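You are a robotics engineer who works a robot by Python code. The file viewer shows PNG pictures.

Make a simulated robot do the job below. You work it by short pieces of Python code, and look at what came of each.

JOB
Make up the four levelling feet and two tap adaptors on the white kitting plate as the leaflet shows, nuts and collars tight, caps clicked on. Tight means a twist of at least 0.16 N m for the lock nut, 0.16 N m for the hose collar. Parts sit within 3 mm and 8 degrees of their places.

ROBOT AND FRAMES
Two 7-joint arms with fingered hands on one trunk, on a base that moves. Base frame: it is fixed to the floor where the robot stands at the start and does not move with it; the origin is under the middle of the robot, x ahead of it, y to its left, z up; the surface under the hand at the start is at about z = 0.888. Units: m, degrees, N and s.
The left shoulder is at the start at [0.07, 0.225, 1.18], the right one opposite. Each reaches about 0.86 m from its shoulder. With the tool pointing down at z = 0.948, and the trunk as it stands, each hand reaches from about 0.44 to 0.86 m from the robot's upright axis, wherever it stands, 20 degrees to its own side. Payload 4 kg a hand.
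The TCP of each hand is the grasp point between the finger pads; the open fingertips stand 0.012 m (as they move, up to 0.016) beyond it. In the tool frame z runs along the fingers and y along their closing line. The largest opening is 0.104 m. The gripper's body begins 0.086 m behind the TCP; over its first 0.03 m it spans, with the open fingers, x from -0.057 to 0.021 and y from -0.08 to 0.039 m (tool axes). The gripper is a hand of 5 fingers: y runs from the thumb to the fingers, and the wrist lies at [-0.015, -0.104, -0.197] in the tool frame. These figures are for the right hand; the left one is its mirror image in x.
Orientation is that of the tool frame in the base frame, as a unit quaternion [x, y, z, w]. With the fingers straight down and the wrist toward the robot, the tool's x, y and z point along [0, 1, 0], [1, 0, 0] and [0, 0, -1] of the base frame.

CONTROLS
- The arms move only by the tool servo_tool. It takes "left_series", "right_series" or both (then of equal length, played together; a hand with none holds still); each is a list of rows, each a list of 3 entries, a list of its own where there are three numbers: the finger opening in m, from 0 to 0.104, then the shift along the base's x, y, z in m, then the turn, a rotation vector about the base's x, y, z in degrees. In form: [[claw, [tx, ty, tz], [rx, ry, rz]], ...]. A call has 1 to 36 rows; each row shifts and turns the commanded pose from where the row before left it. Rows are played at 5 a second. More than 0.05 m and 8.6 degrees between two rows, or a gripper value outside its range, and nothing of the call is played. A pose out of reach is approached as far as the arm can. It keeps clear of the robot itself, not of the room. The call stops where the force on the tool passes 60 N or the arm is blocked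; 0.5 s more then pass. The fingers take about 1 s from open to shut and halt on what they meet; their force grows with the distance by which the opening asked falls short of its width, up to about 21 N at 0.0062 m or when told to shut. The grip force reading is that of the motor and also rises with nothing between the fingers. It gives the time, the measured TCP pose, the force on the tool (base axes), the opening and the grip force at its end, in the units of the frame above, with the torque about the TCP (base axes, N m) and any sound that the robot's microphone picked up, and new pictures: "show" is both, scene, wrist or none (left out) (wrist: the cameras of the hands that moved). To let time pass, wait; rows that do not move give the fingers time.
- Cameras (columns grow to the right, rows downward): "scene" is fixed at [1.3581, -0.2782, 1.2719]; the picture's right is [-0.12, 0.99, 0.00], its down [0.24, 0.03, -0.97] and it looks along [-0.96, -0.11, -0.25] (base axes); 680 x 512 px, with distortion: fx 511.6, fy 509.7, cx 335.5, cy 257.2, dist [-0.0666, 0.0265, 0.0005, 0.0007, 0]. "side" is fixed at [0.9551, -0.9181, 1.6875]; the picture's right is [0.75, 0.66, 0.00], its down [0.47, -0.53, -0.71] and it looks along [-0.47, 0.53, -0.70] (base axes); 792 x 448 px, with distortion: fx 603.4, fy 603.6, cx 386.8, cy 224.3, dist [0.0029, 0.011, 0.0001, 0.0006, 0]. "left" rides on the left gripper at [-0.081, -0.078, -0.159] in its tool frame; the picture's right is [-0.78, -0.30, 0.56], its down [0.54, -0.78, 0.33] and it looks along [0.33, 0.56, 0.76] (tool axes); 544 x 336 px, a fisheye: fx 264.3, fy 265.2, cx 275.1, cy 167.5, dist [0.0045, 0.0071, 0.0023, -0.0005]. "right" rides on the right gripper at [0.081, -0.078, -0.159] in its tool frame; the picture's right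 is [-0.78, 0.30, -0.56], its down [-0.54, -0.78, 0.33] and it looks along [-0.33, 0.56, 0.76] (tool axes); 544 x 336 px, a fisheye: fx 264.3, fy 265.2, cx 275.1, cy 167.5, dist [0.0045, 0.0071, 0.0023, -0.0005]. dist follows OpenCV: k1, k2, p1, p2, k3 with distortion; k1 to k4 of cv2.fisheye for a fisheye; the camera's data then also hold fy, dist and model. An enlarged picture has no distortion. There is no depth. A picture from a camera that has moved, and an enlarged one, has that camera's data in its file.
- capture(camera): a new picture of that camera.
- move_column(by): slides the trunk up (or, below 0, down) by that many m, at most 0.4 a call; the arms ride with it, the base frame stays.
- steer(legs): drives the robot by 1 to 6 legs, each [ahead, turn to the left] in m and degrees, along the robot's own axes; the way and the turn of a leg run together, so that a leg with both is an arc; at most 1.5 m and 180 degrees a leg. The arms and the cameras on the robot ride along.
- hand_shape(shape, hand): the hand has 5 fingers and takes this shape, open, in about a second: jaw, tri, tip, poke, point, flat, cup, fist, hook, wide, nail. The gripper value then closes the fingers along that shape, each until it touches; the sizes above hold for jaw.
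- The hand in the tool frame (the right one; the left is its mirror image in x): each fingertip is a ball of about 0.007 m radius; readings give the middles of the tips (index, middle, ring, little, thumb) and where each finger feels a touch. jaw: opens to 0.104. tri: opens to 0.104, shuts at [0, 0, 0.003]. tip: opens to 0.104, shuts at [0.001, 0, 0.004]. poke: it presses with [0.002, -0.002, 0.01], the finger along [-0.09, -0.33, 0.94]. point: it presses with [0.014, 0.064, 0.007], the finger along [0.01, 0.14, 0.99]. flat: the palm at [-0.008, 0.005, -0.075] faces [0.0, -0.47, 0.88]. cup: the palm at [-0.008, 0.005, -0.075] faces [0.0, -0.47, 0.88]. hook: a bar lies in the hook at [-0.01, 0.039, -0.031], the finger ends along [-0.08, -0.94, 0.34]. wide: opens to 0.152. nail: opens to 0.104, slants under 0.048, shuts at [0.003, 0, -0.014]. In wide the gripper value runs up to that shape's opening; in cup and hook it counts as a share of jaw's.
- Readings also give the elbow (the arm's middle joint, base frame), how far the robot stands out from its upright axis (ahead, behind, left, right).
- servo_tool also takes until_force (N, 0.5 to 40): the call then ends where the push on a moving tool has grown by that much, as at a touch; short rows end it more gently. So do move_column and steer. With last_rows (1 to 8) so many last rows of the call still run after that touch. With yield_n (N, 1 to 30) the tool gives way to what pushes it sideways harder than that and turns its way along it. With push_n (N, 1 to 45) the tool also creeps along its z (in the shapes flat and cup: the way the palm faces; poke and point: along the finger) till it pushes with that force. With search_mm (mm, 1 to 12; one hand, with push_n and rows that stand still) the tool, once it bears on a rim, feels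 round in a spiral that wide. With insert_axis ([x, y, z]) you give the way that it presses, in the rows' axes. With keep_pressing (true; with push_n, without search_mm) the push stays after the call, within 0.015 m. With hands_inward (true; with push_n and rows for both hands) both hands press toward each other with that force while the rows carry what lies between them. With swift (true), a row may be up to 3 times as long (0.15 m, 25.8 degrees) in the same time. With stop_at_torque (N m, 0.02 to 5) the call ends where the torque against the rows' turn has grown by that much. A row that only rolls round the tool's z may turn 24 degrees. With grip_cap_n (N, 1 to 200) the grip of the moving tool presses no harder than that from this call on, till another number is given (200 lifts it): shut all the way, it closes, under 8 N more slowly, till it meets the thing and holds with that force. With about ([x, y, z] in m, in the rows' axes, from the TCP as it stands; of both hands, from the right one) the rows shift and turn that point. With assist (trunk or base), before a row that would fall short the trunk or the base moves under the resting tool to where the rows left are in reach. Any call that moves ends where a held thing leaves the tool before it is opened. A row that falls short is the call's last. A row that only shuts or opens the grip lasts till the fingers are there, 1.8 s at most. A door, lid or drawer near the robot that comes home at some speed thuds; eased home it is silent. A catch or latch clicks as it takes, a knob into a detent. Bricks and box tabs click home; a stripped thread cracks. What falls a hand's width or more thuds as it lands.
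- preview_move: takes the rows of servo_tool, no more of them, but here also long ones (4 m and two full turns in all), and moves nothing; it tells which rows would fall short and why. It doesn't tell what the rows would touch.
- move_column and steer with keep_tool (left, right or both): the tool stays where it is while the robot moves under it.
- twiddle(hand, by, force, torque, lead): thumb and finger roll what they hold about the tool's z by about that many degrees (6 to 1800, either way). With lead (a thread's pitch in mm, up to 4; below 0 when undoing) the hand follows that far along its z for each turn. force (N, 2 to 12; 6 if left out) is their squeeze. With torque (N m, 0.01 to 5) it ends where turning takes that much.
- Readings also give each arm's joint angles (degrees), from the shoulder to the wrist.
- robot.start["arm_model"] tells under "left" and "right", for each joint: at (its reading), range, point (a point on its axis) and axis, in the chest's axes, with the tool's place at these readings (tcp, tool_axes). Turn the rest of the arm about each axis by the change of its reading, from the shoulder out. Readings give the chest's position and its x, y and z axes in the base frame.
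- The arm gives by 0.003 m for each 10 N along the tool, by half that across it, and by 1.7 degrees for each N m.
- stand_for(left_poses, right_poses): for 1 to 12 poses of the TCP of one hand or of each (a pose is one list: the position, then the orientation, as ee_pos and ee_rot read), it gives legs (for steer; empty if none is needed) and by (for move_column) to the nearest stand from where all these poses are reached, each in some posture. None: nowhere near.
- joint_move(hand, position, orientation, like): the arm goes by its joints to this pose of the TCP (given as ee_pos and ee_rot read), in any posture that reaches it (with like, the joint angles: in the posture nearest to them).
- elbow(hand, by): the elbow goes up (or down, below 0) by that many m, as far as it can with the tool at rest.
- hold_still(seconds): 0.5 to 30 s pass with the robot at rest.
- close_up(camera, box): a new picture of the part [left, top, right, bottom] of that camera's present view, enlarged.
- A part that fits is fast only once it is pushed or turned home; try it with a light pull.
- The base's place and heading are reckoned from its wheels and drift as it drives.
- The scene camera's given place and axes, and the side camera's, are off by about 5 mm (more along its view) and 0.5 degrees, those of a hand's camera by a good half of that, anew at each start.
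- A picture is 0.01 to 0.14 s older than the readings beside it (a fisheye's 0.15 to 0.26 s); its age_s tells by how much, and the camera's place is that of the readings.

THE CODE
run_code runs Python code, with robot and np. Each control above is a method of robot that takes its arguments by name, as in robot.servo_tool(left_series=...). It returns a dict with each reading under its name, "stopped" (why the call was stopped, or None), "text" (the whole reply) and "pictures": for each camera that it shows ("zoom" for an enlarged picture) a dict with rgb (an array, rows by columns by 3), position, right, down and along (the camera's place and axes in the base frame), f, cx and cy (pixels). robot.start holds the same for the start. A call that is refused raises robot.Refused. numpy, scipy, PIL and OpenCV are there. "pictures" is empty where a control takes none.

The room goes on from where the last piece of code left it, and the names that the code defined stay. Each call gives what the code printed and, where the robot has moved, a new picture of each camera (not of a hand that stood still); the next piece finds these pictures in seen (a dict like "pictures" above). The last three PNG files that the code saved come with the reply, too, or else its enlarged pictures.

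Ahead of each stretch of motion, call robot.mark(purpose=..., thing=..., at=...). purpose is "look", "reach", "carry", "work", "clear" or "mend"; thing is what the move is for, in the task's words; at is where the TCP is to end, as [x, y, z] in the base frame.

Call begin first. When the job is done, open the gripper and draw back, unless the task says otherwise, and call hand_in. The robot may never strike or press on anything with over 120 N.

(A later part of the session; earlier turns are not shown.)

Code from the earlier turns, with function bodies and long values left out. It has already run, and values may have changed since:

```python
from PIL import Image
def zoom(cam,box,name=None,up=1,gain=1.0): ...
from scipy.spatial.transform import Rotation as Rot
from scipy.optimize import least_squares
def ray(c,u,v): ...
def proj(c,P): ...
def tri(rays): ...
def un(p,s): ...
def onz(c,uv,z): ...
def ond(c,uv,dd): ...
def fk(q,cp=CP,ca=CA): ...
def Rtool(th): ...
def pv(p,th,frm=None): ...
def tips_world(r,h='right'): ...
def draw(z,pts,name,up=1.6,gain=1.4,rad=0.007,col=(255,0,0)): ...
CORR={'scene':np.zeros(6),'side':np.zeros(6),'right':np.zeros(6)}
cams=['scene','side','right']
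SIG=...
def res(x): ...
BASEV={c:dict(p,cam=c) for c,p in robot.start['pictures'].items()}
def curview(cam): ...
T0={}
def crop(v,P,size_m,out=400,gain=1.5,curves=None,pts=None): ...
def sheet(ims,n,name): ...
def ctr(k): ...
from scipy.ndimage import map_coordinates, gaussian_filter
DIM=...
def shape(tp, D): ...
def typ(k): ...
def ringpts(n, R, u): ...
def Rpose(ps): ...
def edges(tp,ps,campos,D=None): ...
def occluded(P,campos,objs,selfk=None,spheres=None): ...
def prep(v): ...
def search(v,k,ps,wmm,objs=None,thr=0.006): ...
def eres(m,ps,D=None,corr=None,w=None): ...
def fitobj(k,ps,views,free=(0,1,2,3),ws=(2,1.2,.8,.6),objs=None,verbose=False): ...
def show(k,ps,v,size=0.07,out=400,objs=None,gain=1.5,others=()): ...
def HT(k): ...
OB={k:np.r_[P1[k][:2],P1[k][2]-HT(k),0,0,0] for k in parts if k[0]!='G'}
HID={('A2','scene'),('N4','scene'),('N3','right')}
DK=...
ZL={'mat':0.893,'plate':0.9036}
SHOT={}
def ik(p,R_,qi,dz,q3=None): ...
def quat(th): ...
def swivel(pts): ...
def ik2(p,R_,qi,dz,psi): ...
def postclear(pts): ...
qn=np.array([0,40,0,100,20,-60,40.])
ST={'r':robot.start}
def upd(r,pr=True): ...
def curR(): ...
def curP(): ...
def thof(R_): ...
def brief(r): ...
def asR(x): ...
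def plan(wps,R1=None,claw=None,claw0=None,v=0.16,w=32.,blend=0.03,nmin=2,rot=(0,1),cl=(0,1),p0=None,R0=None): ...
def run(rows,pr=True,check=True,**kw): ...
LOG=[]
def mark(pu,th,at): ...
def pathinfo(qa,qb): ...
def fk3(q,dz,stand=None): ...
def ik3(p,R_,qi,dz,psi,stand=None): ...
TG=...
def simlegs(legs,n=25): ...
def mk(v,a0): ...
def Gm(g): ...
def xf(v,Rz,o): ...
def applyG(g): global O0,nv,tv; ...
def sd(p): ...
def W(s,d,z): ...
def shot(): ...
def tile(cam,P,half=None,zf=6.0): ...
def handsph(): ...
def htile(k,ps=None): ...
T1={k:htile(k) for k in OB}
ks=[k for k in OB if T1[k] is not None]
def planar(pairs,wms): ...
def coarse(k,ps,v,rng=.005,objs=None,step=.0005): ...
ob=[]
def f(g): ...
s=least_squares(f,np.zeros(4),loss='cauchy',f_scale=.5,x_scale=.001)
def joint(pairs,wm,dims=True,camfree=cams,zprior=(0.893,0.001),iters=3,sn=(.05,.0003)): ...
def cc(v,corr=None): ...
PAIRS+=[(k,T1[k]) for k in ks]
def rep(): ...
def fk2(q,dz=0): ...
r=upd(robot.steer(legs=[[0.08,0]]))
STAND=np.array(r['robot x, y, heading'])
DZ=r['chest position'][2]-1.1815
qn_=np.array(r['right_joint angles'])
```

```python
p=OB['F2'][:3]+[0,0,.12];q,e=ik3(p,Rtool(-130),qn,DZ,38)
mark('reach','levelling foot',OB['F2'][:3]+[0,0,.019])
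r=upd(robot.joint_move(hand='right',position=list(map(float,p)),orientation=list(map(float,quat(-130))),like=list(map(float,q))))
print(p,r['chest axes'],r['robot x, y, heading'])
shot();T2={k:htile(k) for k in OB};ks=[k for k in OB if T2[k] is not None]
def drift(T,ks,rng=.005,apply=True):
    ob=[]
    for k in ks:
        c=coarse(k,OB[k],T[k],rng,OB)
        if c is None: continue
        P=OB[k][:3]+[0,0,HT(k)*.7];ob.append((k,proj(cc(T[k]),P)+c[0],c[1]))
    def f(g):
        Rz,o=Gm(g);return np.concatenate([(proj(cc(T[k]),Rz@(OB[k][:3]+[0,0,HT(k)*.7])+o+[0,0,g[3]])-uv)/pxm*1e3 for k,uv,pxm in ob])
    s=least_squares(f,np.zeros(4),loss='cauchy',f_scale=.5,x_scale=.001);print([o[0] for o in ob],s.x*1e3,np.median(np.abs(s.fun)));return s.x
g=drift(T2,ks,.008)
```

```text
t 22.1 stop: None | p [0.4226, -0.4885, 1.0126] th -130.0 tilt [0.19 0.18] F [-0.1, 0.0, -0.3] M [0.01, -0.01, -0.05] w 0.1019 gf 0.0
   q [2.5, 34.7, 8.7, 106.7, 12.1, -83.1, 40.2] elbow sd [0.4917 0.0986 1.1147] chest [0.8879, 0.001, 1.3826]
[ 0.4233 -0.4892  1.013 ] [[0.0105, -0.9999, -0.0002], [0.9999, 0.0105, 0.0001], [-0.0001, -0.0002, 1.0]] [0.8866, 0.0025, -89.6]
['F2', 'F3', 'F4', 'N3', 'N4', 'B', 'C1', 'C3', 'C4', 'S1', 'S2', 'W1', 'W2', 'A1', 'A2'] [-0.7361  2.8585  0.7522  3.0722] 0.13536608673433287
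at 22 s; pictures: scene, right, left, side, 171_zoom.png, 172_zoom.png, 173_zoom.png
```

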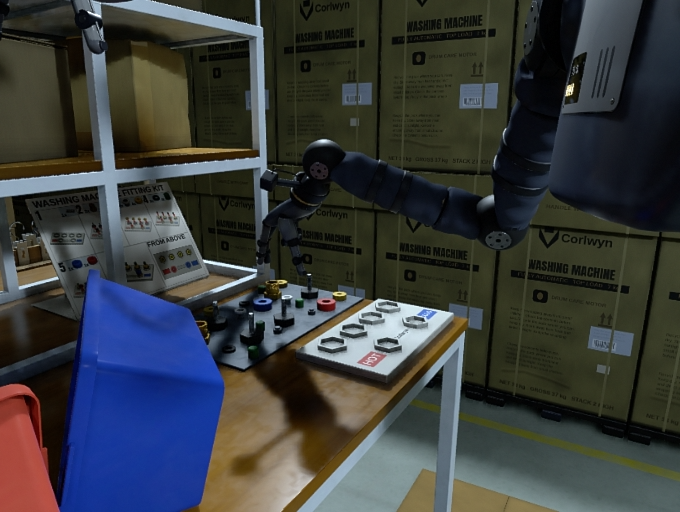

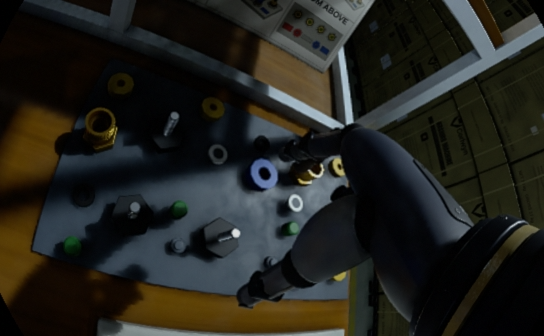

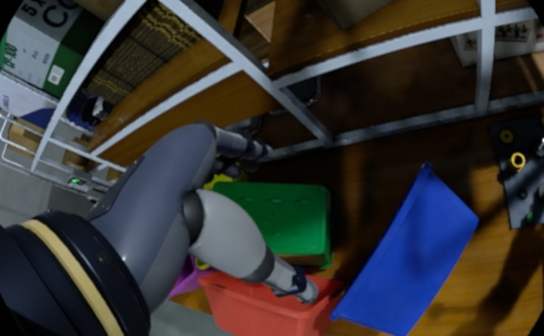

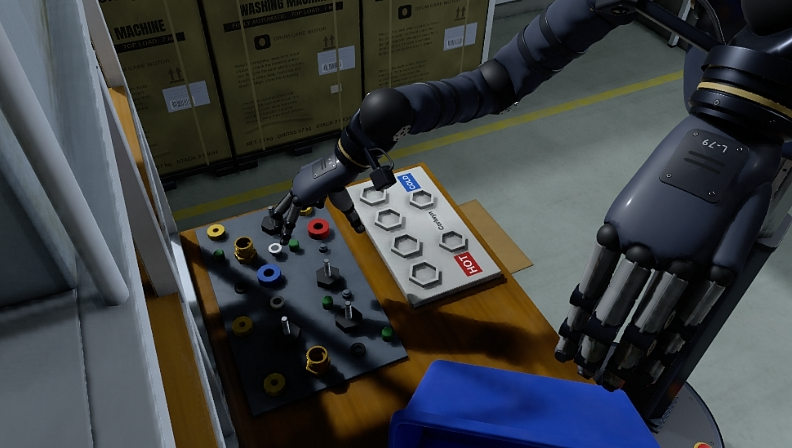

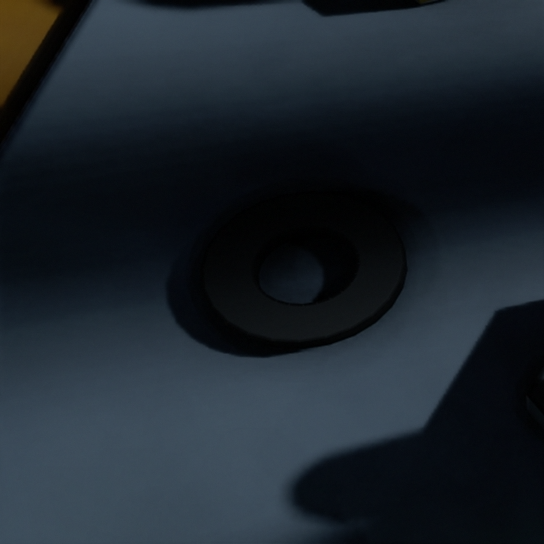

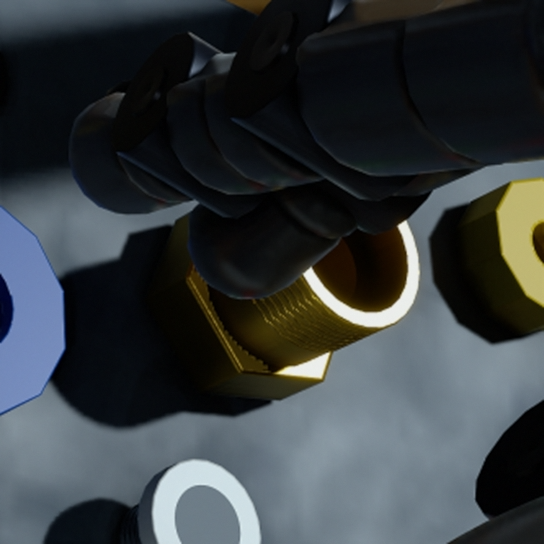

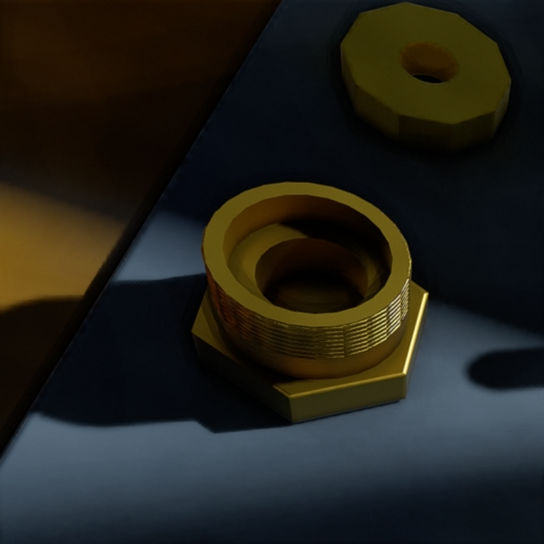

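```python
_xf_extra=list(T1.values())
def applyG2(g):
    Rz,o=Gm(g);applyG(g)
    for v in _xf_extra:
        if v is not None: xf(v,Rz,o)
applyG2(g[:3])
import inspect
LOOSE={0,1}
src_joint_note='shots in LOOSE get wide priors'
def joint(pairs,wm,dims=True,camfree=cams,zprior=(0.893,0.001),iters=3,sn=(.08,.0005)):
    ms=[search(v,k,OB[k],wm,OB) for k,v in pairs if v is not None];ms=[m for m in ms if len(m['idx'])>15]
    ks=sorted({m['k'] for m in ms});idx={};x=[];sig=[];x0=[]
    def add(n,val,s,mu=None): idx[n]=len(x);x.append(val);sig.append(s);x0.append(val if mu is None else mu)
    for c in cams:
        for i in range(6): add((c,i),CORR[c][i],SIG[c][i]*(1 if c=='right' else 2) if c in camfree else 1e-7,0 if c in camfree else None)
    for d in DIM: add(d,DIM[d],.002 if dims else 1e-7)
    add('mat',ZL['mat'],zprior[1],zprior[0]);add('plate',ZL['plate'],.01)
    for k in ks:
        for i in(0,1,3): add((k,i),OB[k][i],.02 if i<3 else .3)
    for sh in sorted({m['v'].get('shot',0) for m in ms if m['v']['cam']=='right'}):
        for i in range(6): add(('shot',sh,i),SHOT.get(sh,np.zeros(6))[i],(np.radians(sn[0]) if i<3 else sn[1])*(15 if sh in LOOSE else 1),0)
    x=np.array(x);sig=np.array(sig);x0=np.array(x0)
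    def one(m,x):
        k=m['k'];c=m['v']['cam'];ps=np.array([x[idx[k,0]],x[idx[k,1]],x[idx['plate' if k[0] in 'PQ' else 'mat']],x[idx[k,3]],0,0])
        co=x[idx[c,0]:idx[c,0]+6]
        if c=='right': j=idx['shot',m['v'].get('shot',0),0];co=co+x[j:j+6]
        return eres(m,ps,{d:x[idx[d]] for d in DK[typ(k)]},co)/max(1,m['pxm']/4500)
    for it in range(iters):
        H=np.diag(1/sig**2);g=(x-x0)/sig**2;al=[]
        for m in ms:
            k=m['k'];c=m['v']['cam']
            J_=[idx[c,i] for i in range(6)]+([idx[d] for d in DK[typ(k)]] if dims else [])+[idx['plate' if k[0] in 'PQ' else 'mat']]+[idx[k,i] for i in(0,1,3)]
            r=one(m,x);J=[]
            for j in J_:
                xx=x.copy();xx[j]+=1e-6;J.append((one(m,xx)-r)/1e-6)
            if c=='right': J_=J_+[idx['shot',m['v'].get('shot',0),i] for i in range(6)];J=J+J[:6]
            J=np.array(J).T;wt=1/(1+(r/max(.5,wm*.8))**2)/1.5**2
            H[np.ix_(J_,J_)]+=J.T@(J*wt[:,None]);g[J_]+=J.T@(wt*r);al.append(r)
        x=x-np.linalg.solve(H,g)
    for c in cams: CORR[c]=x[idx[c,0]:idx[c,0]+6].copy()
    for d in DIM: DIM[d]=x[idx[d]]
    ZL['mat']=x[idx['mat']];ZL['plate']=x[idx['plate']]
    for k in ks: OB[k]=np.array([x[idx[k,0]],x[idx[k,1]],ZL['plate' if k[0] in 'PQ' else 'mat'],x[idx[k,3]],0,0])
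    for n in idx:
        if n[0]=='shot' and n[2]==0: SHOT[n[1]]=x[idx[n]:idx[n]+6].copy()
    C=np.sqrt(np.diag(np.linalg.inv(H)))
    print('med res',np.median(np.abs(np.concatenate(al))).round(3),'sd hand cam',(C[idx['right',3]:idx['right',3]+3]*1e3).round(2))
v=BASEV['right'];M=np.stack([v['right'],v['down'],v['along']],1);SHOT[2]=np.r_[0,0,0,M.T@[0,0,-g[3]]]
for k in ['A2','F2','F3','F4','A1']:
    best=None
    for dy in (-8,0,8):
        p=OB[k].copy();p[3]+=np.radians(dy);p,sc=fitobj(k,p,[T2[k],T1[k]]+[T0[k,c] for c in cams if (k,c) not in HID],free=(0,1,3),ws=(1.5,1,.7,.5,.5),objs=OB);print(k,dy,np.degrees(p[3]).round(1),sc,end='; ')
        if best is None or sc>best[1]: best=(p,sc)
    OB[k]=best[0];print()
PAIRS+=[(k,T2[k]) for k in ks]
for wm in(.8,.5): joint(PAIRS,wm)
rep()
for k in ['A2','F2','F3','F4','A1','F1']: print(k,OB[k][:3],np.degrees(OB[k][3]).round(1))
sheet([show(k,OB[k],T2[k],.07,400,OB,2) for k in ['F2','F3','F4','A2','A1','B','N3','C3']],4,'a.png')
```

```text
A2 -8 37.2 604; A2 0 48.9 600; A2 8 72.6 724; 
F2 -8 20.1 699; F2 0 20.1 699; F2 8 20.1 699; 
F3 -8 57.6 707; F3 0 57.6 707; F3 8 57.6 707; 
F4 -8 63.4 700; F4 0 63.4 700; F4 8 63.4 698; 
A1 -8 -12.4 802; A1 0 -12.4 800; A1 8 -12.4 799; 
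med res 0.236 sd hand cam [1.83 1.95 2.08]
med res 0.232 sd hand cam [1.83 1.95 2.08]
scene [-0.3027 -0.2711 -0.098 ] [-2.0351  0.7938  1.7534]
side [-0.255   0.053  -0.1343] [-2.9276  2.4587 -4.594 ]
right [ 0.1988 -0.1451  0.1528] [-1.2213  0.4683  0.6043]
shot 0 [0.0093 0.0232 0.0678] [-0.4231 -1.2496 -3.1492]
shot 1 [0.0881 0.0862 0.0879] [ 0.8542 -0.3988 -3.241 ]
shot 2 [ 0.0137 -0.0108  0.0102] [-0.0358  0.0203  0.0452]
{'Faf': 38.06, 'Fh': 16.15, 'Fr': 4.93, 'FH': 52.2, 'Frt': 3.97, 'Aaf': 34.15, 'Ah': 13.95, 'Ar': 15.07, 'AH': 37.5, 'Ari': 12.31, 'NR': 16.1, 'Nh': 11.95, 'Nri': 5.31, 'KR': 20.1, 'Kh': 16.03, 'Kri': 8.91, 'Cr': 8.98, 'Ch': 17.0, 'Crt': 6.97, 'Sr': 11.62, 'SH': 16.1, 'Sh': 4.12, 'Sri': 6.96, 'Srb': 7.84, 'Wr': 11.55, 'Wh': 5.01, 'Wri': 5.92, 'Po': 49.41, 'Pi': 39.38, 'Ph': 8.14, 'Qo': 45.38, 'Qi': 35.31} {'mat': np.float64(0.8931581696139728), 'plate': np.float64(0.9049373467088107)}
A2 [ 0.5341 -0.6157  0.8932] 73.0
F2 [ 0.4227 -0.486   0.8932] 19.9
F3 [ 0.5104 -0.5256  0.8932] 57.5
F4 [ 0.4592 -0.6106  0.8932] 63.5
A1 [ 0.2761 -0.5442  0.8932] -12.4
F1 [ 0.2562 -0.4639  0.8932] 5.1
at 22 s; pictures: a.png
```

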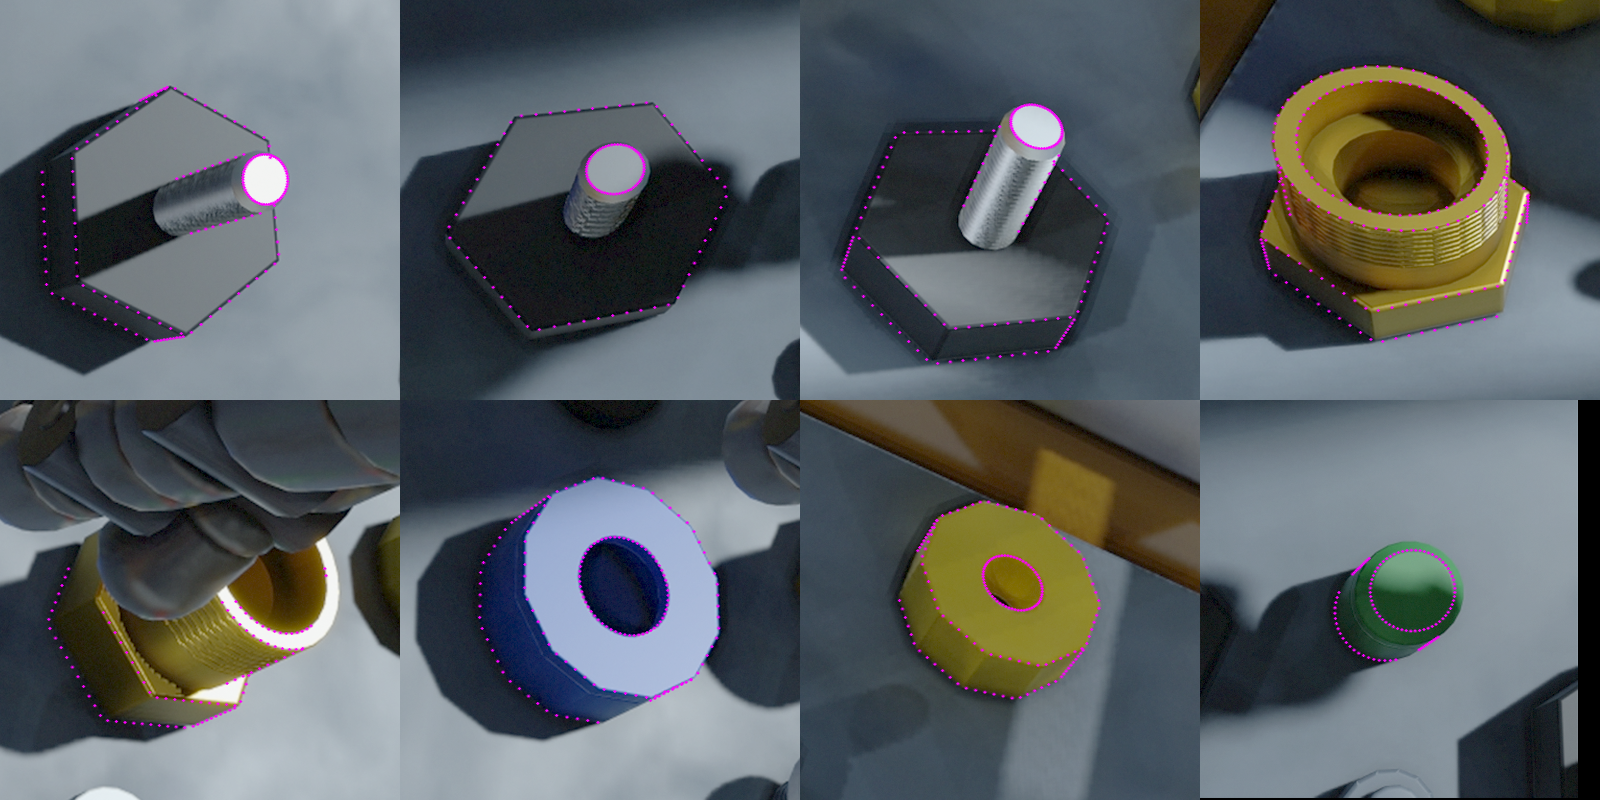

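```python
ST['claw']=0.102
r=run(plan([OB['F2'][:3]+[0,0,.045]],-130.1,claw=0.054,v=.12))
print(r['right_fingertips'])
shot();T3={k:htile(k) for k in OB};ks=[k for k in OB if T3[k] is not None]
g=drift(T3,ks,.004)
z=tile('right',curP(),half=75);draw(cc(z),tips_world(r),'a.png',1.6)
z=tile('scene',curP());a=draw(cc(z),tips_world(r),None,1.3);z=tile('side',curP());b=draw(cc(z),tips_world(r),None,884/792);Image.fromarray(np.vstack([a,b[:,:884]])).save('b.png')
```

```text
t 23.6 stop: None | p [0.4222, -0.4868, 0.9405] th -130.0 tilt [-0.23 -0.28] F [0.7, 0.5, -0.1] M [-0.01, -0.01, 0.0] w 0.0547 gf 8.2
   q [-1.0, 30.9, 6.6, 98.7, 7.2, -70.9, 41.4] elbow sd [0.5049 0.12   1.1006] chest [0.8879, 0.0011, 1.3826]
   > right joints allow a turn about the tool's z of: [170.0, -200.0]
[[0.0086, 0.0357, 0.0037], [-0.0092, 0.0341, 0.0026], [-0.0252, -0.0074, -0.0552], [-0.0355, -0.0085, -0.0624], [-0.0003, -0.0328, 0.0034]]
['F2', 'F3', 'F4', 'N3', 'N4', 'R', 'B', 'C3', 'C4', 'S2', 'W1', 'W2', 'A2'] [-0.9465  0.0554  1.5408 -2.7153] 0.24162669513806312
at 24 s; pictures: scene, right, side, a.png, b.png
```

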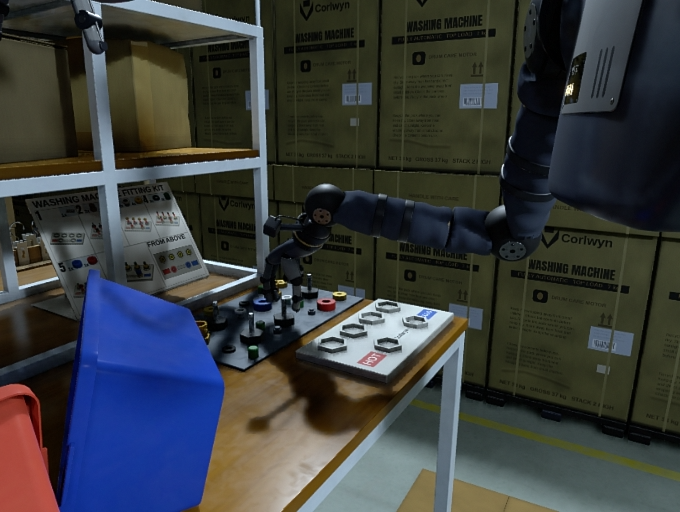

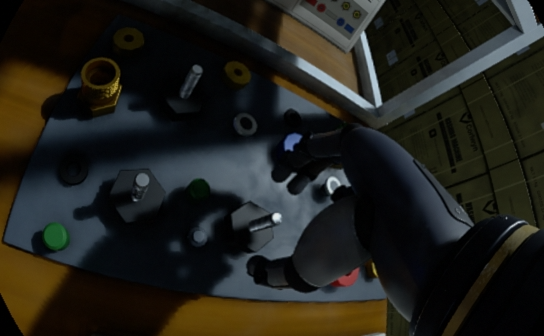

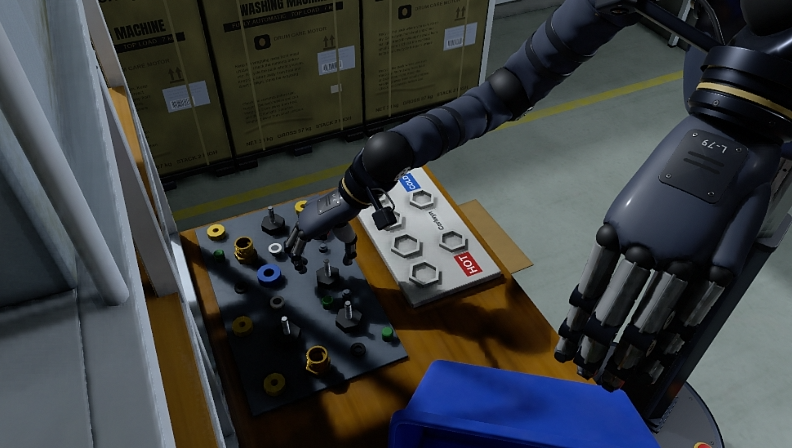

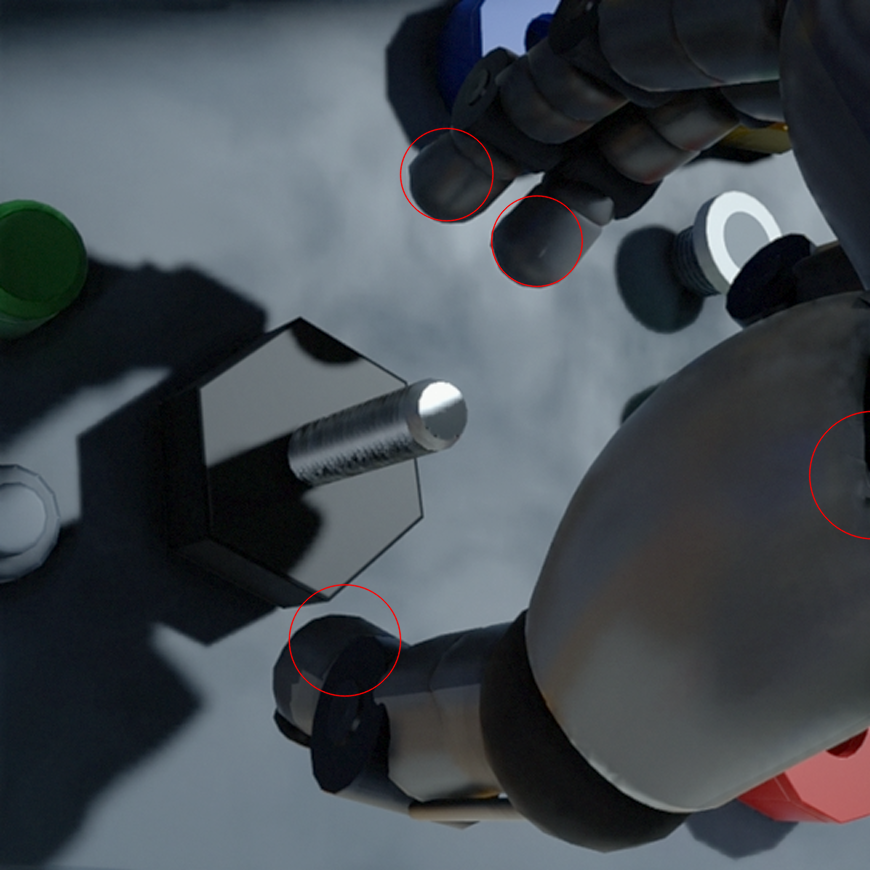

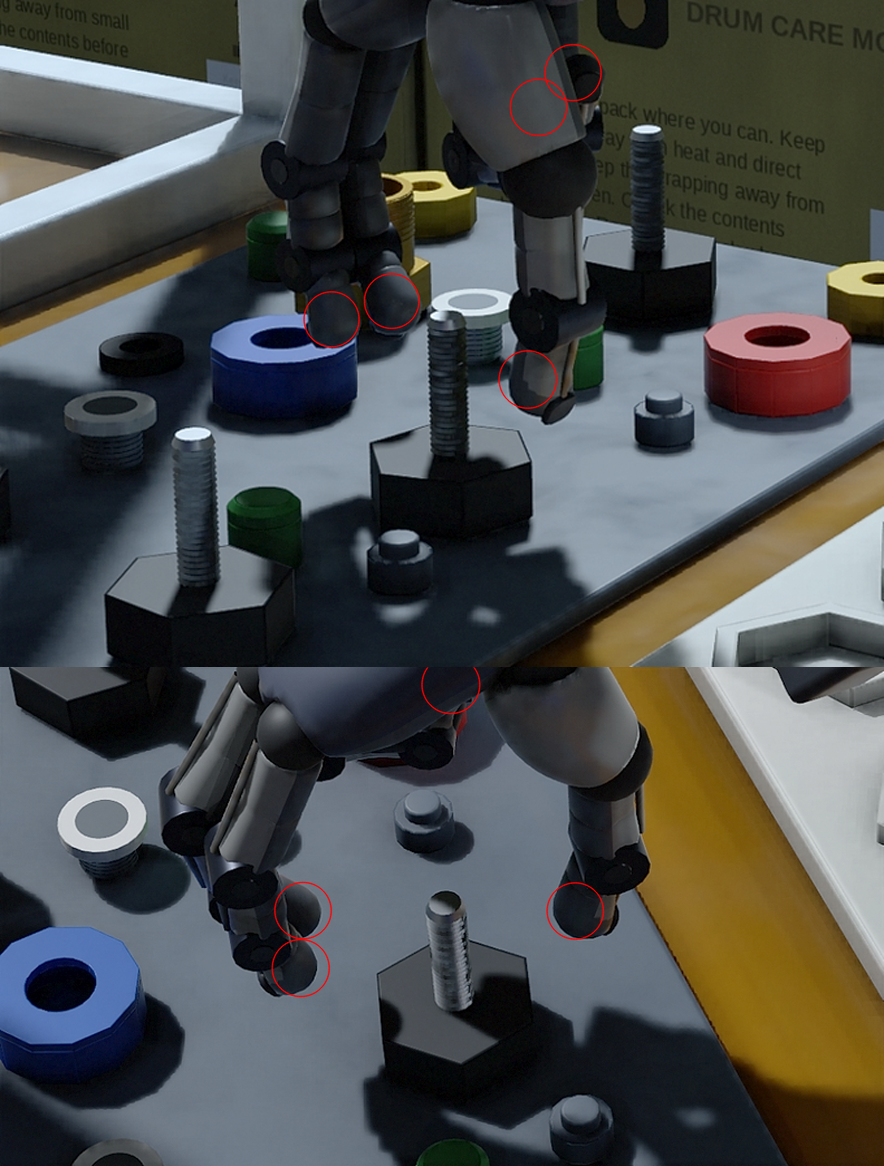

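```python
r2=robot.capture(camera='right');print(r2['text']);print(r2['pictures']['right']['position'],r2['pictures']['right']['age_s'],BASEV['right']['position'])
print([ (k,T3[k]['position']) for k in ks[:3]+ks[-2:]])
print([ (k,T2[k]['position']) for k in ['F2','F3','A2']])
print(curP()+curR()@[.081,-.078,-.159], LOG[-1]['pictures'].keys())
for d,v in dict(Faf=.038,Fh=.016,Fr=.00492,FH=.052,Frt=.00396,Aaf=.034,Ah=.014,Ar=.015,AH=.0374,Ari=.01225,NR=.016,Nh=.012,Nri=.0053,KR=.02,Kh=.016,Kri=.0089,Cr=.009,Ch=.017,Crt=.007,Sr=.01155,SH=.016,Sh=.004,Sri=.00693,Srb=.0078,Wr=.0115,Wh=.005,Wri=.0059,Po=.0492,Pi=.0392,Ph=.008,Qo=.0452,Qi=.0352).items(): DIM[d]=v
v=BASEV['right'];M=np.stack([v['right'],v['down'],v['along']],1);SHOT[3]=np.r_[0,0,0,-M.T@[g[0],g[1],g[3]]]
PAIRS+=[(k,T3[k]) for k in ks]
for wm in(.8,.5): joint(PAIRS,wm,dims=False,sn=(.15,.001))
rep();print(np.linalg.norm(OB['P4'][:2]-OB['P1'][:2]),np.linalg.norm(OB['Q2'][:2]-OB['Q1'][:2]))
for sh,v in [(1,T1['F2']),(2,T2['F2']),(3,T3['F2'])]: print(sh,(cc(v)['position']-v['position'])*1e3)
```

```text
taken
[ 0.5349 -0.4788  1.0972] 0.251 [ 0.5349 -0.4788  1.0972]
[('F1', array([ 0.5349, -0.4788,  1.0972])), ('F2', array([ 0.5349, -0.4788,  1.0972])), ('F3', array([ 0.5349, -0.4788,  1.0972])), ('A1', array([ 0.5349, -0.4788,  1.0972])), ('A2', array([ 0.5349, -0.4788,  1.0972]))]
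[('F2', array([ 0.5355, -0.4818,  1.1732])), ('F3', array([ 0.5355, -0.4818,  1.1732])), ('A2', array([ 0.5355, -0.4818,  1.1732]))]
[ 0.535  -0.4783  1.099 ] dict_keys([])
med res 0.261 sd hand cam [1.95 2.11 1.68]
med res 0.242 sd hand cam [1.95 2.11 1.68]
scene [-0.3011 -0.2607 -0.0971] [-1.7892  1.5127  5.6756]
side [-0.2436  0.0586 -0.1261] [-2.7229  2.7553  0.2734]
right [-0.0143 -0.2414  0.0624] [-0.3437  0.1139  0.2183]
shot 0 [0.2164 0.1348 0.1588] [-2.7416 -1.1409 -0.9592]
shot 1 [0.3049 0.1854 0.1844] [-1.0382  0.5537 -1.1137]
shot 2 [0.2087 0.0769 0.1003] [-1.0491  1.4858  1.3494]
shot 3 [-0.2146 -0.1387 -0.0862] [ 1.0277 -1.4705 -1.316 ]
{'Faf': 38.0, 'Fh': 16.0, 'Fr': 4.92, 'FH': 52.0, 'Frt': 3.96, 'Aaf': 34.0, 'Ah': 14.0, 'Ar': 15.0, 'AH': 37.4, 'Ari': 12.25, 'NR': 16.0, 'Nh': 12.0, 'Nri': 5.3, 'KR': 20.0, 'Kh': 16.0, 'Kri': 8.9, 'Cr': 9.0, 'Ch': 17.0, 'Crt': 7.0, 'Sr': 11.55, 'SH': 16.0, 'Sh': 4.0, 'Sri': 6.93, 'Srb': 7.8, 'Wr': 11.5, 'Wh': 5.0, 'Wri': 5.9, 'Po': 49.2, 'Pi': 39.2, 'Ph': 8.0, 'Qo': 45.2, 'Qi': 35.2} {'mat': np.float64(0.8930787416758001), 'plate': np.float64(0.9049055773183555)}
0.21614790739640657 0.1200760629798383
1 [ 1.0077  1.4317 -0.3032]
2 [ 0.2824  0.7915 -2.5001]
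3 [ 0.0217 -0.846   1.6724]
at 24 s; pictures: none, as the robot has not moved
```

```python
r0=robot.start;R0_=Rot.from_quat(r0['right_ee_rot']).as_matrix();v0=r0['pictures']['right']
def Mof(v):
    U,_,Vt=np.linalg.svd(np.stack([v['right'],v['down'],v['along']],1));return U@Vt
Mt=R0_.T@Mof(v0);pt=R0_.T@(v0['position']-np.array(r0['right_ee_pos']));print(Mt,pt)
def tcp_of(v):
    """visual TCP pose from a hand view (uses that shot's correction)"""
    w=cc(v);Mt2=Mt@Rot.from_rotvec(CORR['right'][:3]).as_matrix();pt2=pt+Mt@CORR['right'][3:]
    R_=Mof(w)@Mt2.T;return w['position']-R_@pt2,R_
HELD=[None]
def statics(): return [k for k in OB if k not in MOVED]
MOVED=set()
def localise(keys=None,nmax=9,pr=True,rng=.004):
    v=shot();sh=v['shot'];SHOT[sh]=np.zeros(6);w=cc(v);p,R_=tcp_of(v);sph=handsph()
    cand=[]
    for k in (keys or statics()):
        P,T,V=edges(typ(k),OB[k],w['position']);uv=proj(w,P);d=P-w['position']
        V=V&(uv[:,0]>8)&(uv[:,0]<536)&(uv[:,1]>8)&(uv[:,1]<328)&(d@w['along']>0.45*np.linalg.norm(d,axis=1))
        if V.sum()<40: continue
        V&=~occluded(P,w['position'],{kk:OB[kk] for kk in OB if kk!=HELD[0]},k,sph)
        if V.sum()>=40: cand.append((np.linalg.norm(OB[k][:3]-p)/min(1,V.sum()/100)**.5*(1.4 if k[0] in'WC' else 1),k))
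    ks=[k for _,k in sorted(cand)[:nmax]];T={k:htile(k) for k in ks};ks=[k for k in ks if T[k] is not None]
    objs={kk:OB[kk] for kk in OB if kk!=HELD[0]};ob=[]
    for k in ks:
        c=coarse(k,OB[k],T[k],rng,objs)
        if c is not None: P=OB[k][:3]+[0,0,HT(k)*.7];ob.append((k,P,proj(cc(T[k]),P)+c[0],c[1]))
    sg=np.r_[[np.radians(.3)]*3,[.002]*3]
    s=least_squares(lambda x:np.concatenate([(proj(cc(T[k],CORR['right']+x),P)-uv)/pxm/.0003 for k,P,uv,pxm in ob]+[x/sg*.5]),np.zeros(6),loss='cauchy',x_scale=.001);SHOT[sh]=s.x
    for wm in(.9,.5):
        ms=[search(T[k],k,OB[k],wm,objs) for k in ks];ms=[m for m in ms if len(m['idx'])>10]
        PP=[edges(typ(m['k']),OB[m['k']],cc(m['v'])['position'])[0][m['idx']] for m in ms]
        def f(x): return np.concatenate([((proj(cc(m['v'],CORR['right']+x),P)-m['q'])*m['n']).sum(1)*m['w']/m['pxm']/.00025 for m,P in zip(ms,PP)]+[x/sg])
        s=least_squares(f,SHOT[sh],loss='cauchy',f_scale=wm,x_scale=.001);SHOT[sh]=s.x
    p2,R2=tcp_of(v);ST['vp'],ST['vR']=p2,R2;ST['T']=T
    if pr: print('loc',sh,ks,'res %.2fmm'%(np.median(np.abs(s.fun))*.25),'vis',p2,'th %.2f'%thof(R2),'tilt',np.degrees(R2[:2,2]).round(2),'| vis-read',((p2-p)*1e3).round(1),'rot',Rot.from_matrix(R2@R_.T).as_rotvec(degrees=True).round(2))
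    return p2,R2
p,R_=localise()
tgt=OB['F2'][:3]+[0,0,.016]-Rtool(-130)@[0,.0005,0];th=np.degrees(OB['F2'][3])-150;print(tgt,th)
rows=plan([tgt],th,p0=p,R0=R_,v=.07)
r=run(rows)
p,R_=localise();print('err',(p-tgt)*1e3)
```

```text
[[-0.7747 -0.537  -0.334 ]
 [ 0.2976 -0.7756  0.5566]
 [-0.558   0.3318  0.7606]] [ 0.0805 -0.0782 -0.1586]
loc 4 ['F2', 'C3', 'S2', 'F3', 'F4', 'N3', 'A2', 'W1', 'N4'] res 0.05mm vis [ 0.423  -0.4882  0.9407] th -130.06 tilt [ 0.02 -0.14] | vis-read [ 0.4 -0.3  1.7] rot [ 0.24 -0.15 -0.02]
[ 0.4232 -0.4847  0.9091] -130.24623540096135
t 24.8 stop: None | p [0.4229, -0.4843, 0.9067] th -130.4 tilt [-0.28  0.23] F [-0.1, 0.1, 0.5] M [0.02, 0.02, -0.02] w 0.0526 gf 0.0
   q [-1.5, 29.0, 5.6, 94.4, 5.0, -66.6, 42.2] elbow sd [0.5124 0.1248 1.0946] chest [0.8879, 0.0008, 1.3826]
   > right joints allow a turn about the tool's z of: [160.0, -160.0]
loc 5 ['F2', 'C3', 'F3', 'S2', 'F4', 'N3', 'A2', 'W1', 'W2'] res 0.06mm vis [ 0.4245 -0.4852  0.9093] th -130.54 tilt [-0.35 -0.1 ] | vis-read [ 0.5 -1.7  2.8] rot [-0.2   0.27 -0.01]
err [ 1.3259 -0.4489  0.2136]
at 25 s; pictures: scene, right, side, 222_zoom.png, 223_zoom.png, 224_zoom.png
```

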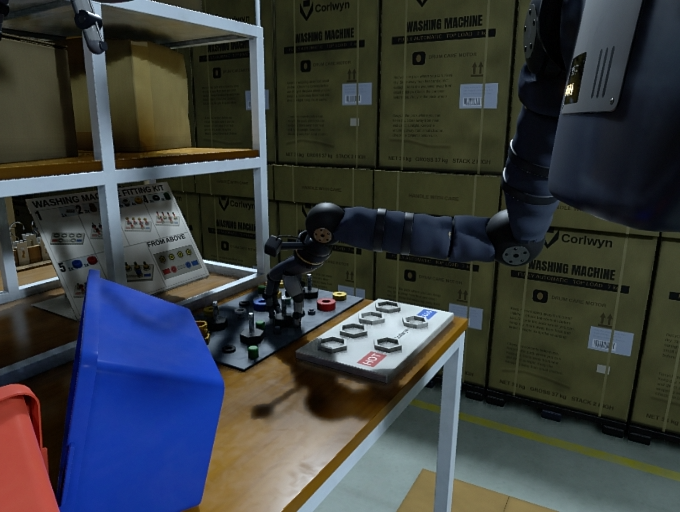

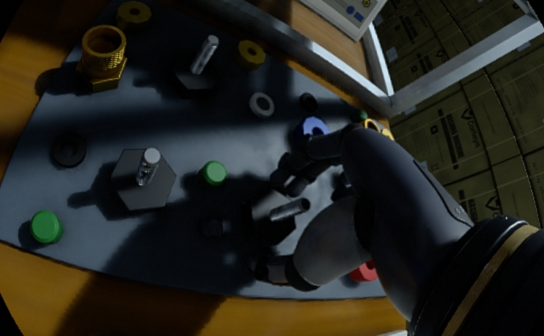

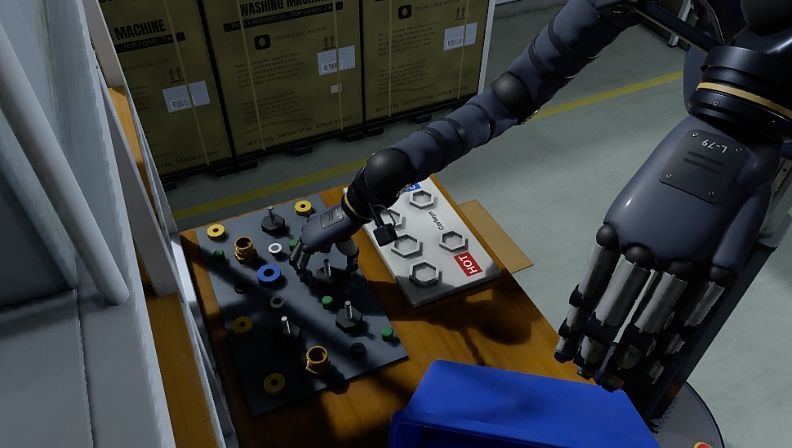

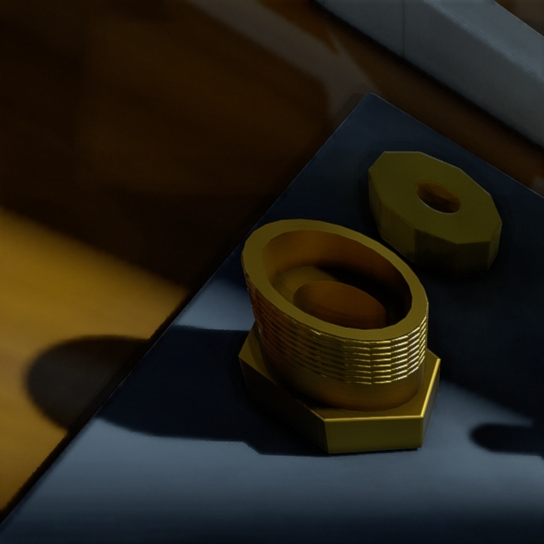

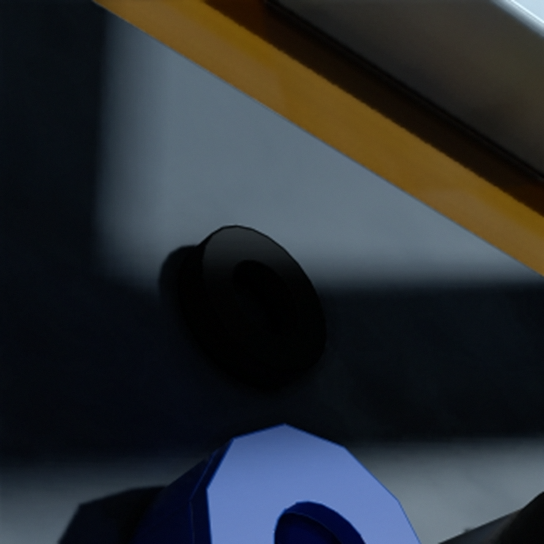

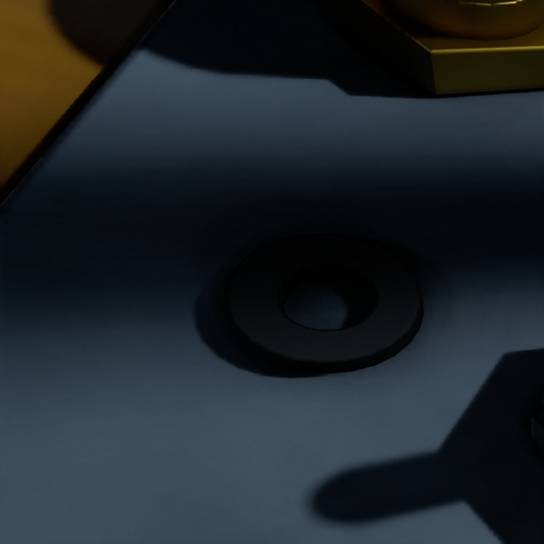

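```python
def L(x): return [float(a) for a in x]
Z3=[0.,0.,0.]
d=tgt-p;d[2]=0
r=run([[.048,L(d),Z3],[.042,Z3,Z3],[0.,Z3,Z3]],grip_cap_n=10)
print(r['right_fingertips'])
HELD[0]='F2';MOVED.add('F2')
def fixed_tiles(k,ps=None,cs=('scene','side')):
    ps=OB[k] if ps is None else ps
    return [tile(c,ps[:3]+[0,0,HT(k)/2]) for c in cs]
def measure(k,guess,cs=('scene','side'),free=(0,1,2,3,4,5),rng=.004,name='a.png',extra=(),size=.075,hand=True):
    ps=np.array(guess,float);objs={kk:OB[kk] for kk in OB if kk!=k}
    vs=([htile(k,ps)] if hand else [])+fixed_tiles(k,ps,cs);vs=[v for v in vs if v is not None]
    if rng:
        ob=[]
        for v in vs:
            c=coarse(k,ps,v,rng,objs)
            if c is not None: P=ps[:3]+[0,0,HT(k)*.6];ob.append((cc(v),P,proj(cc(v),P)+c[0],c[1]))
        fr=[i for i in free if i<3]
        def f(x):
            d=np.zeros(3);d[fr]=x;return np.concatenate([(proj(w,P+d)-uv)/pxm/.0004 for w,P,uv,pxm in ob]+[x/.004])
        ps[fr]+=least_squares(f,np.zeros(len(fr)),loss='cauchy',x_scale=.001).x
    ps,sc=fitobj(k,ps,vs,free=free,ws=(1.3,.9,.6,.45),objs=objs,verbose=True)
    if name: sheet([show(k,ps,v,size,440,objs,1.9,others=[(e,OB[e]) for e in extra]) for v in vs],len(vs),name)
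    OB[k]=ps;return ps
def inhand(k):
    p,R_=ST['vp'],ST['vR'];ps=OB[k];ST['ih']=(R_.T@(ps[:3]-p),R_.T@Rpose(ps))
    print('in hand: pos',(ST['ih'][0]*1e3).round(1),'axis',np.degrees(ST['ih'][1][:2,2]).round(1))
def predicted(p=None,R_=None):
    p=ST['vp'] if p is None else p;R_=ST['vR'] if R_ is None else R_
    Ro=R_@ST['ih'][1];z=Ro[:,2];ax=np.cross([0,0,1.],z);ax=ax/(np.linalg.norm(ax)+1e-12)*np.arccos(min(1,z[2]))
    Rz=Rot.from_rotvec(-ax).as_matrix()@Ro;return np.r_[p+R_@ST['ih'][0],np.arctan2(Rz[1,0],Rz[0,0]),ax[:2]]
p,R_=localise();print('err',(p-tgt)*1e3)
measure('F2',OB['F2']);inhand('F2')
```

```text
t 26.7 stop: None | p [0.4226, -0.4828, 0.9061] th -130.4 tilt [-0.28  0.23] F [-0.2, 1.1, 0.6] M [0.01, -0.02, -0.01] w 0.0333 gf 9.9
   q [-1.7, 29.1, 5.7, 94.5, 5.0, -66.5, 42.2] elbow sd [0.5123 0.127  1.0942] chest [0.8879, 0.0011, 1.3826]
   > right_mean force: [-0.02, -0.4, 0.34]
   > right_touch: [[0.0092, 0.0193, 0.0043], [-0.0041, 0.0202, 0.004], -, -, [0.0006, -0.0191, 0.0028]]
   > right joints allow a turn about the tool's z of: [160.0, -160.0]
[[0.0088, 0.0235, 0.0037], [-0.0093, 0.0226, 0.0041], [-0.0245, -0.0075, -0.0601], [-0.0363, -0.0072, -0.0665], [0.0004, -0.0245, 0.0033]]
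loc 6 ['C3', 'F3', 'S2', 'F4', 'B', 'N3', 'A2', 'W1', 'W2'] res 0.06mm vis [ 0.4232 -0.484   0.9068] th -130.53 tilt [-0.35 -0.08] | vis-read [-1.1 -1.2 -1.7] rot [-0.2  0.2 -0. ]
err [-0.0069  0.676  -2.263 ]
F2 [ 0.4241 -0.4847  0.8931] [21.2  0.5 -0.2] [('right', 86, 0.06), ('scene', 95, 0.14), ('side', 145, 0.08)]
in hand: pos [ 1.2 -0.2 13.7] axis [-0.   0.8]
at 27 s; pictures: scene, right, side, a.png
```

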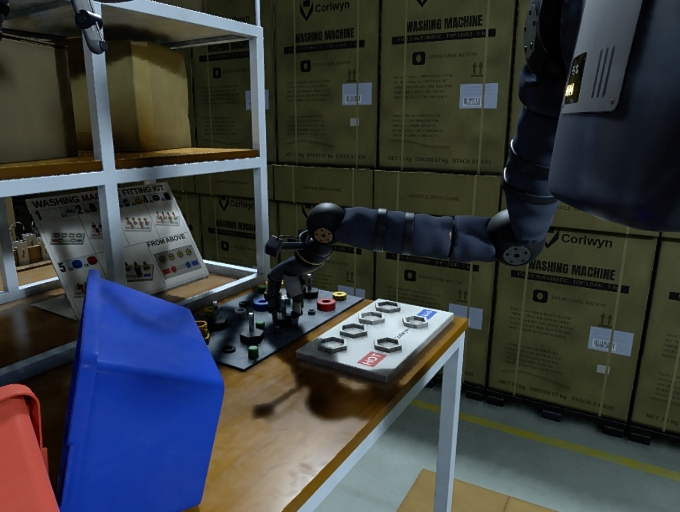

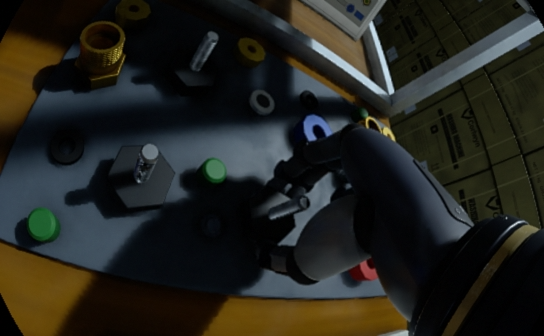

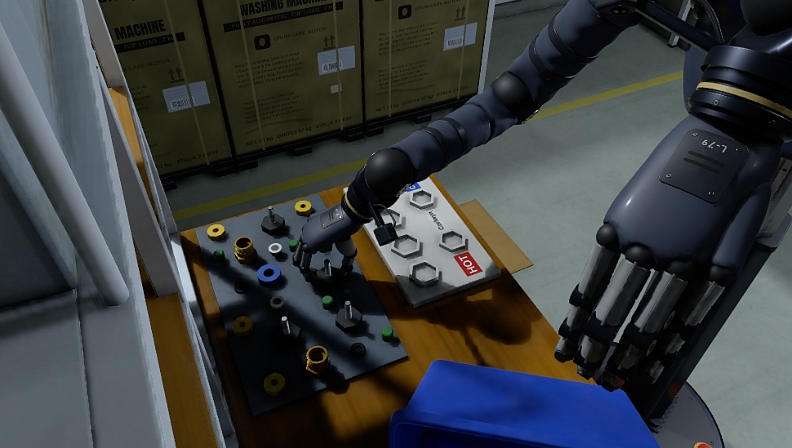

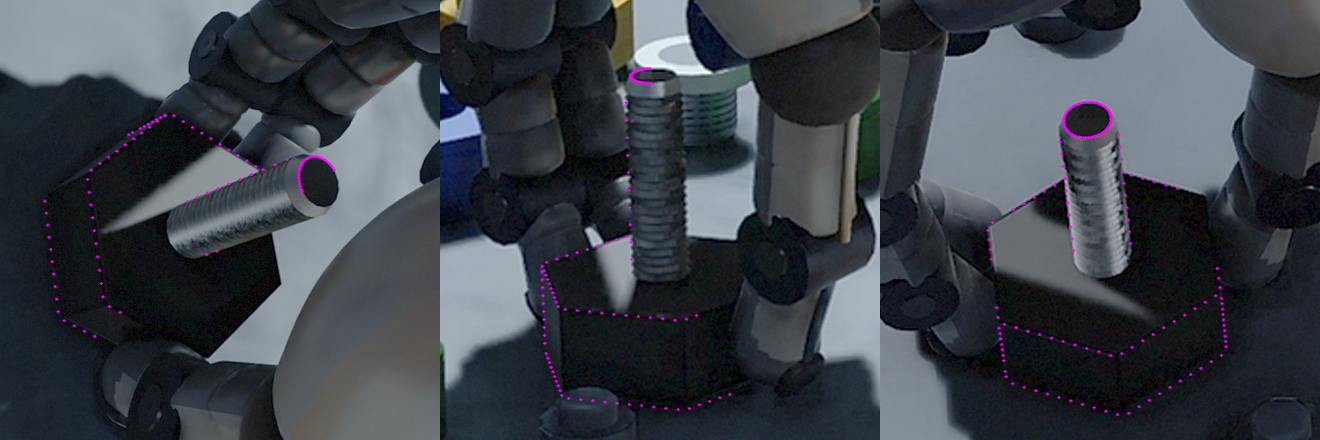

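```python
def rest(rows,n=2): return rows+[[rows[-1][0],Z3,Z3] for _ in range(n)]
def tcp_for(pos,yaw=None,th=None,level=1.0):
    """TCP pose that puts the held part upright at pos; by its yaw (rad) or by hand heading th"""
    o,Rh=ST['ih']
    z=Rh[:,2];z0=np.array([0,0,-1.]);ax=np.cross(z0,z);an=np.arcsin(min(1,np.linalg.norm(ax)));ax=ax/(np.linalg.norm(ax)+1e-12)
    Rfix=Rot.from_rotvec(-ax*an*level).as_matrix()
    R_=Rtool(th)@Rfix
    if yaw is not None:
        Ro=R_@Rh;dy=(yaw-np.arctan2(Ro[1,0],Ro[0,0])+np.pi/6)%(np.pi/3)-np.pi/6
        R_=Rot.from_euler('z',dy).as_matrix()@R_
    return np.asarray(pos)-R_@o,R_
def vgo(wps,R1=None,n=2,pr=True,kw={},**k):
    r=run(rest(plan(wps,R1,p0=ST['vp'],R0=ST['vR'],**k),n),pr=pr,**kw)
    ST['vp']=np.array(wps[-1],float);ST['vR']=ST['vR'] if R1 is None else asR(R1);return r
def up(p,z): return np.array([p[0],p[1],z])
def offs(k,dest):
    a,b=OB[k],OB[dest];dy=(a[3]-b[3]+np.pi/6)%(np.pi/3)-np.pi/6
    print('offset to',dest,'xy mm',((a[:2]-b[:2])*1e3).round(2),'z %.4f'%a[2],'yaw %.1f'%np.degrees(dy),'tilt',np.degrees(a[4:]).round(1))
dest='P2'
pT,RT=tcp_for(up(OB[dest],.918),OB[dest][3],-84,level=0)
mark('carry','levelling foot',up(pT,.9235))
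r=vgo([up(ST['vp'],.948),up(pT,.948),pT],RT,rot=(.12,.9))
localise();measure('F2',predicted(),extra=[dest]);inhand('F2');offs('F2',dest)
```

```text
t 30.0 stop: None | p [0.4065, -0.3166, 0.9316] th -85.5 tilt [-0.01  0.34] F [0.1, 0.7, -1.6] M [0.01, 0.0, 0.0] w 0.0326 gf 9.7
   q [-50.8, 49.1, 27.0, 109.6, 60.3, -35.6, -8.9] elbow sd [0.3607 0.233  1.2348] chest [0.887, 0.001, 1.3815]
   > right_mean force: [0.05, 0.05, -0.96]
   > right_touch: [[0.009, 0.0195, 0.0041], [-0.0053, 0.0176, 0.0043], -, -, [0.0011, -0.0189, 0.0031]]
   > right joints allow a turn about the tool's z of: [280.0, -180.0]
loc 7 ['P2', 'P1', 'P3', 'Q1', 'Q2', 'P4', 'F3', 'B', 'S2'] res 0.06mm vis [ 0.4093 -0.3142  0.9308] th -85.75 tilt [ 0.14 -0.07] | vis-read [ 0.7  1.3 -0.8] rot [-0.3  -0.11 -0.01]
F2 [ 0.4114 -0.3133  0.9172] [66.5  0.5 -0. ] [('right', 85, 0.05), ('scene', 156, 0.12), ('side', 108, 0.08)]
in hand: pos [ 2.1 -0.7 13.6] axis [0.1 0.6]
offset to P2 xy mm [0.68 2.82] z 0.9172 yaw 0.7 tilt [ 0.5 -0. ]
at 30 s; pictures: scene, right, side, a.png
```

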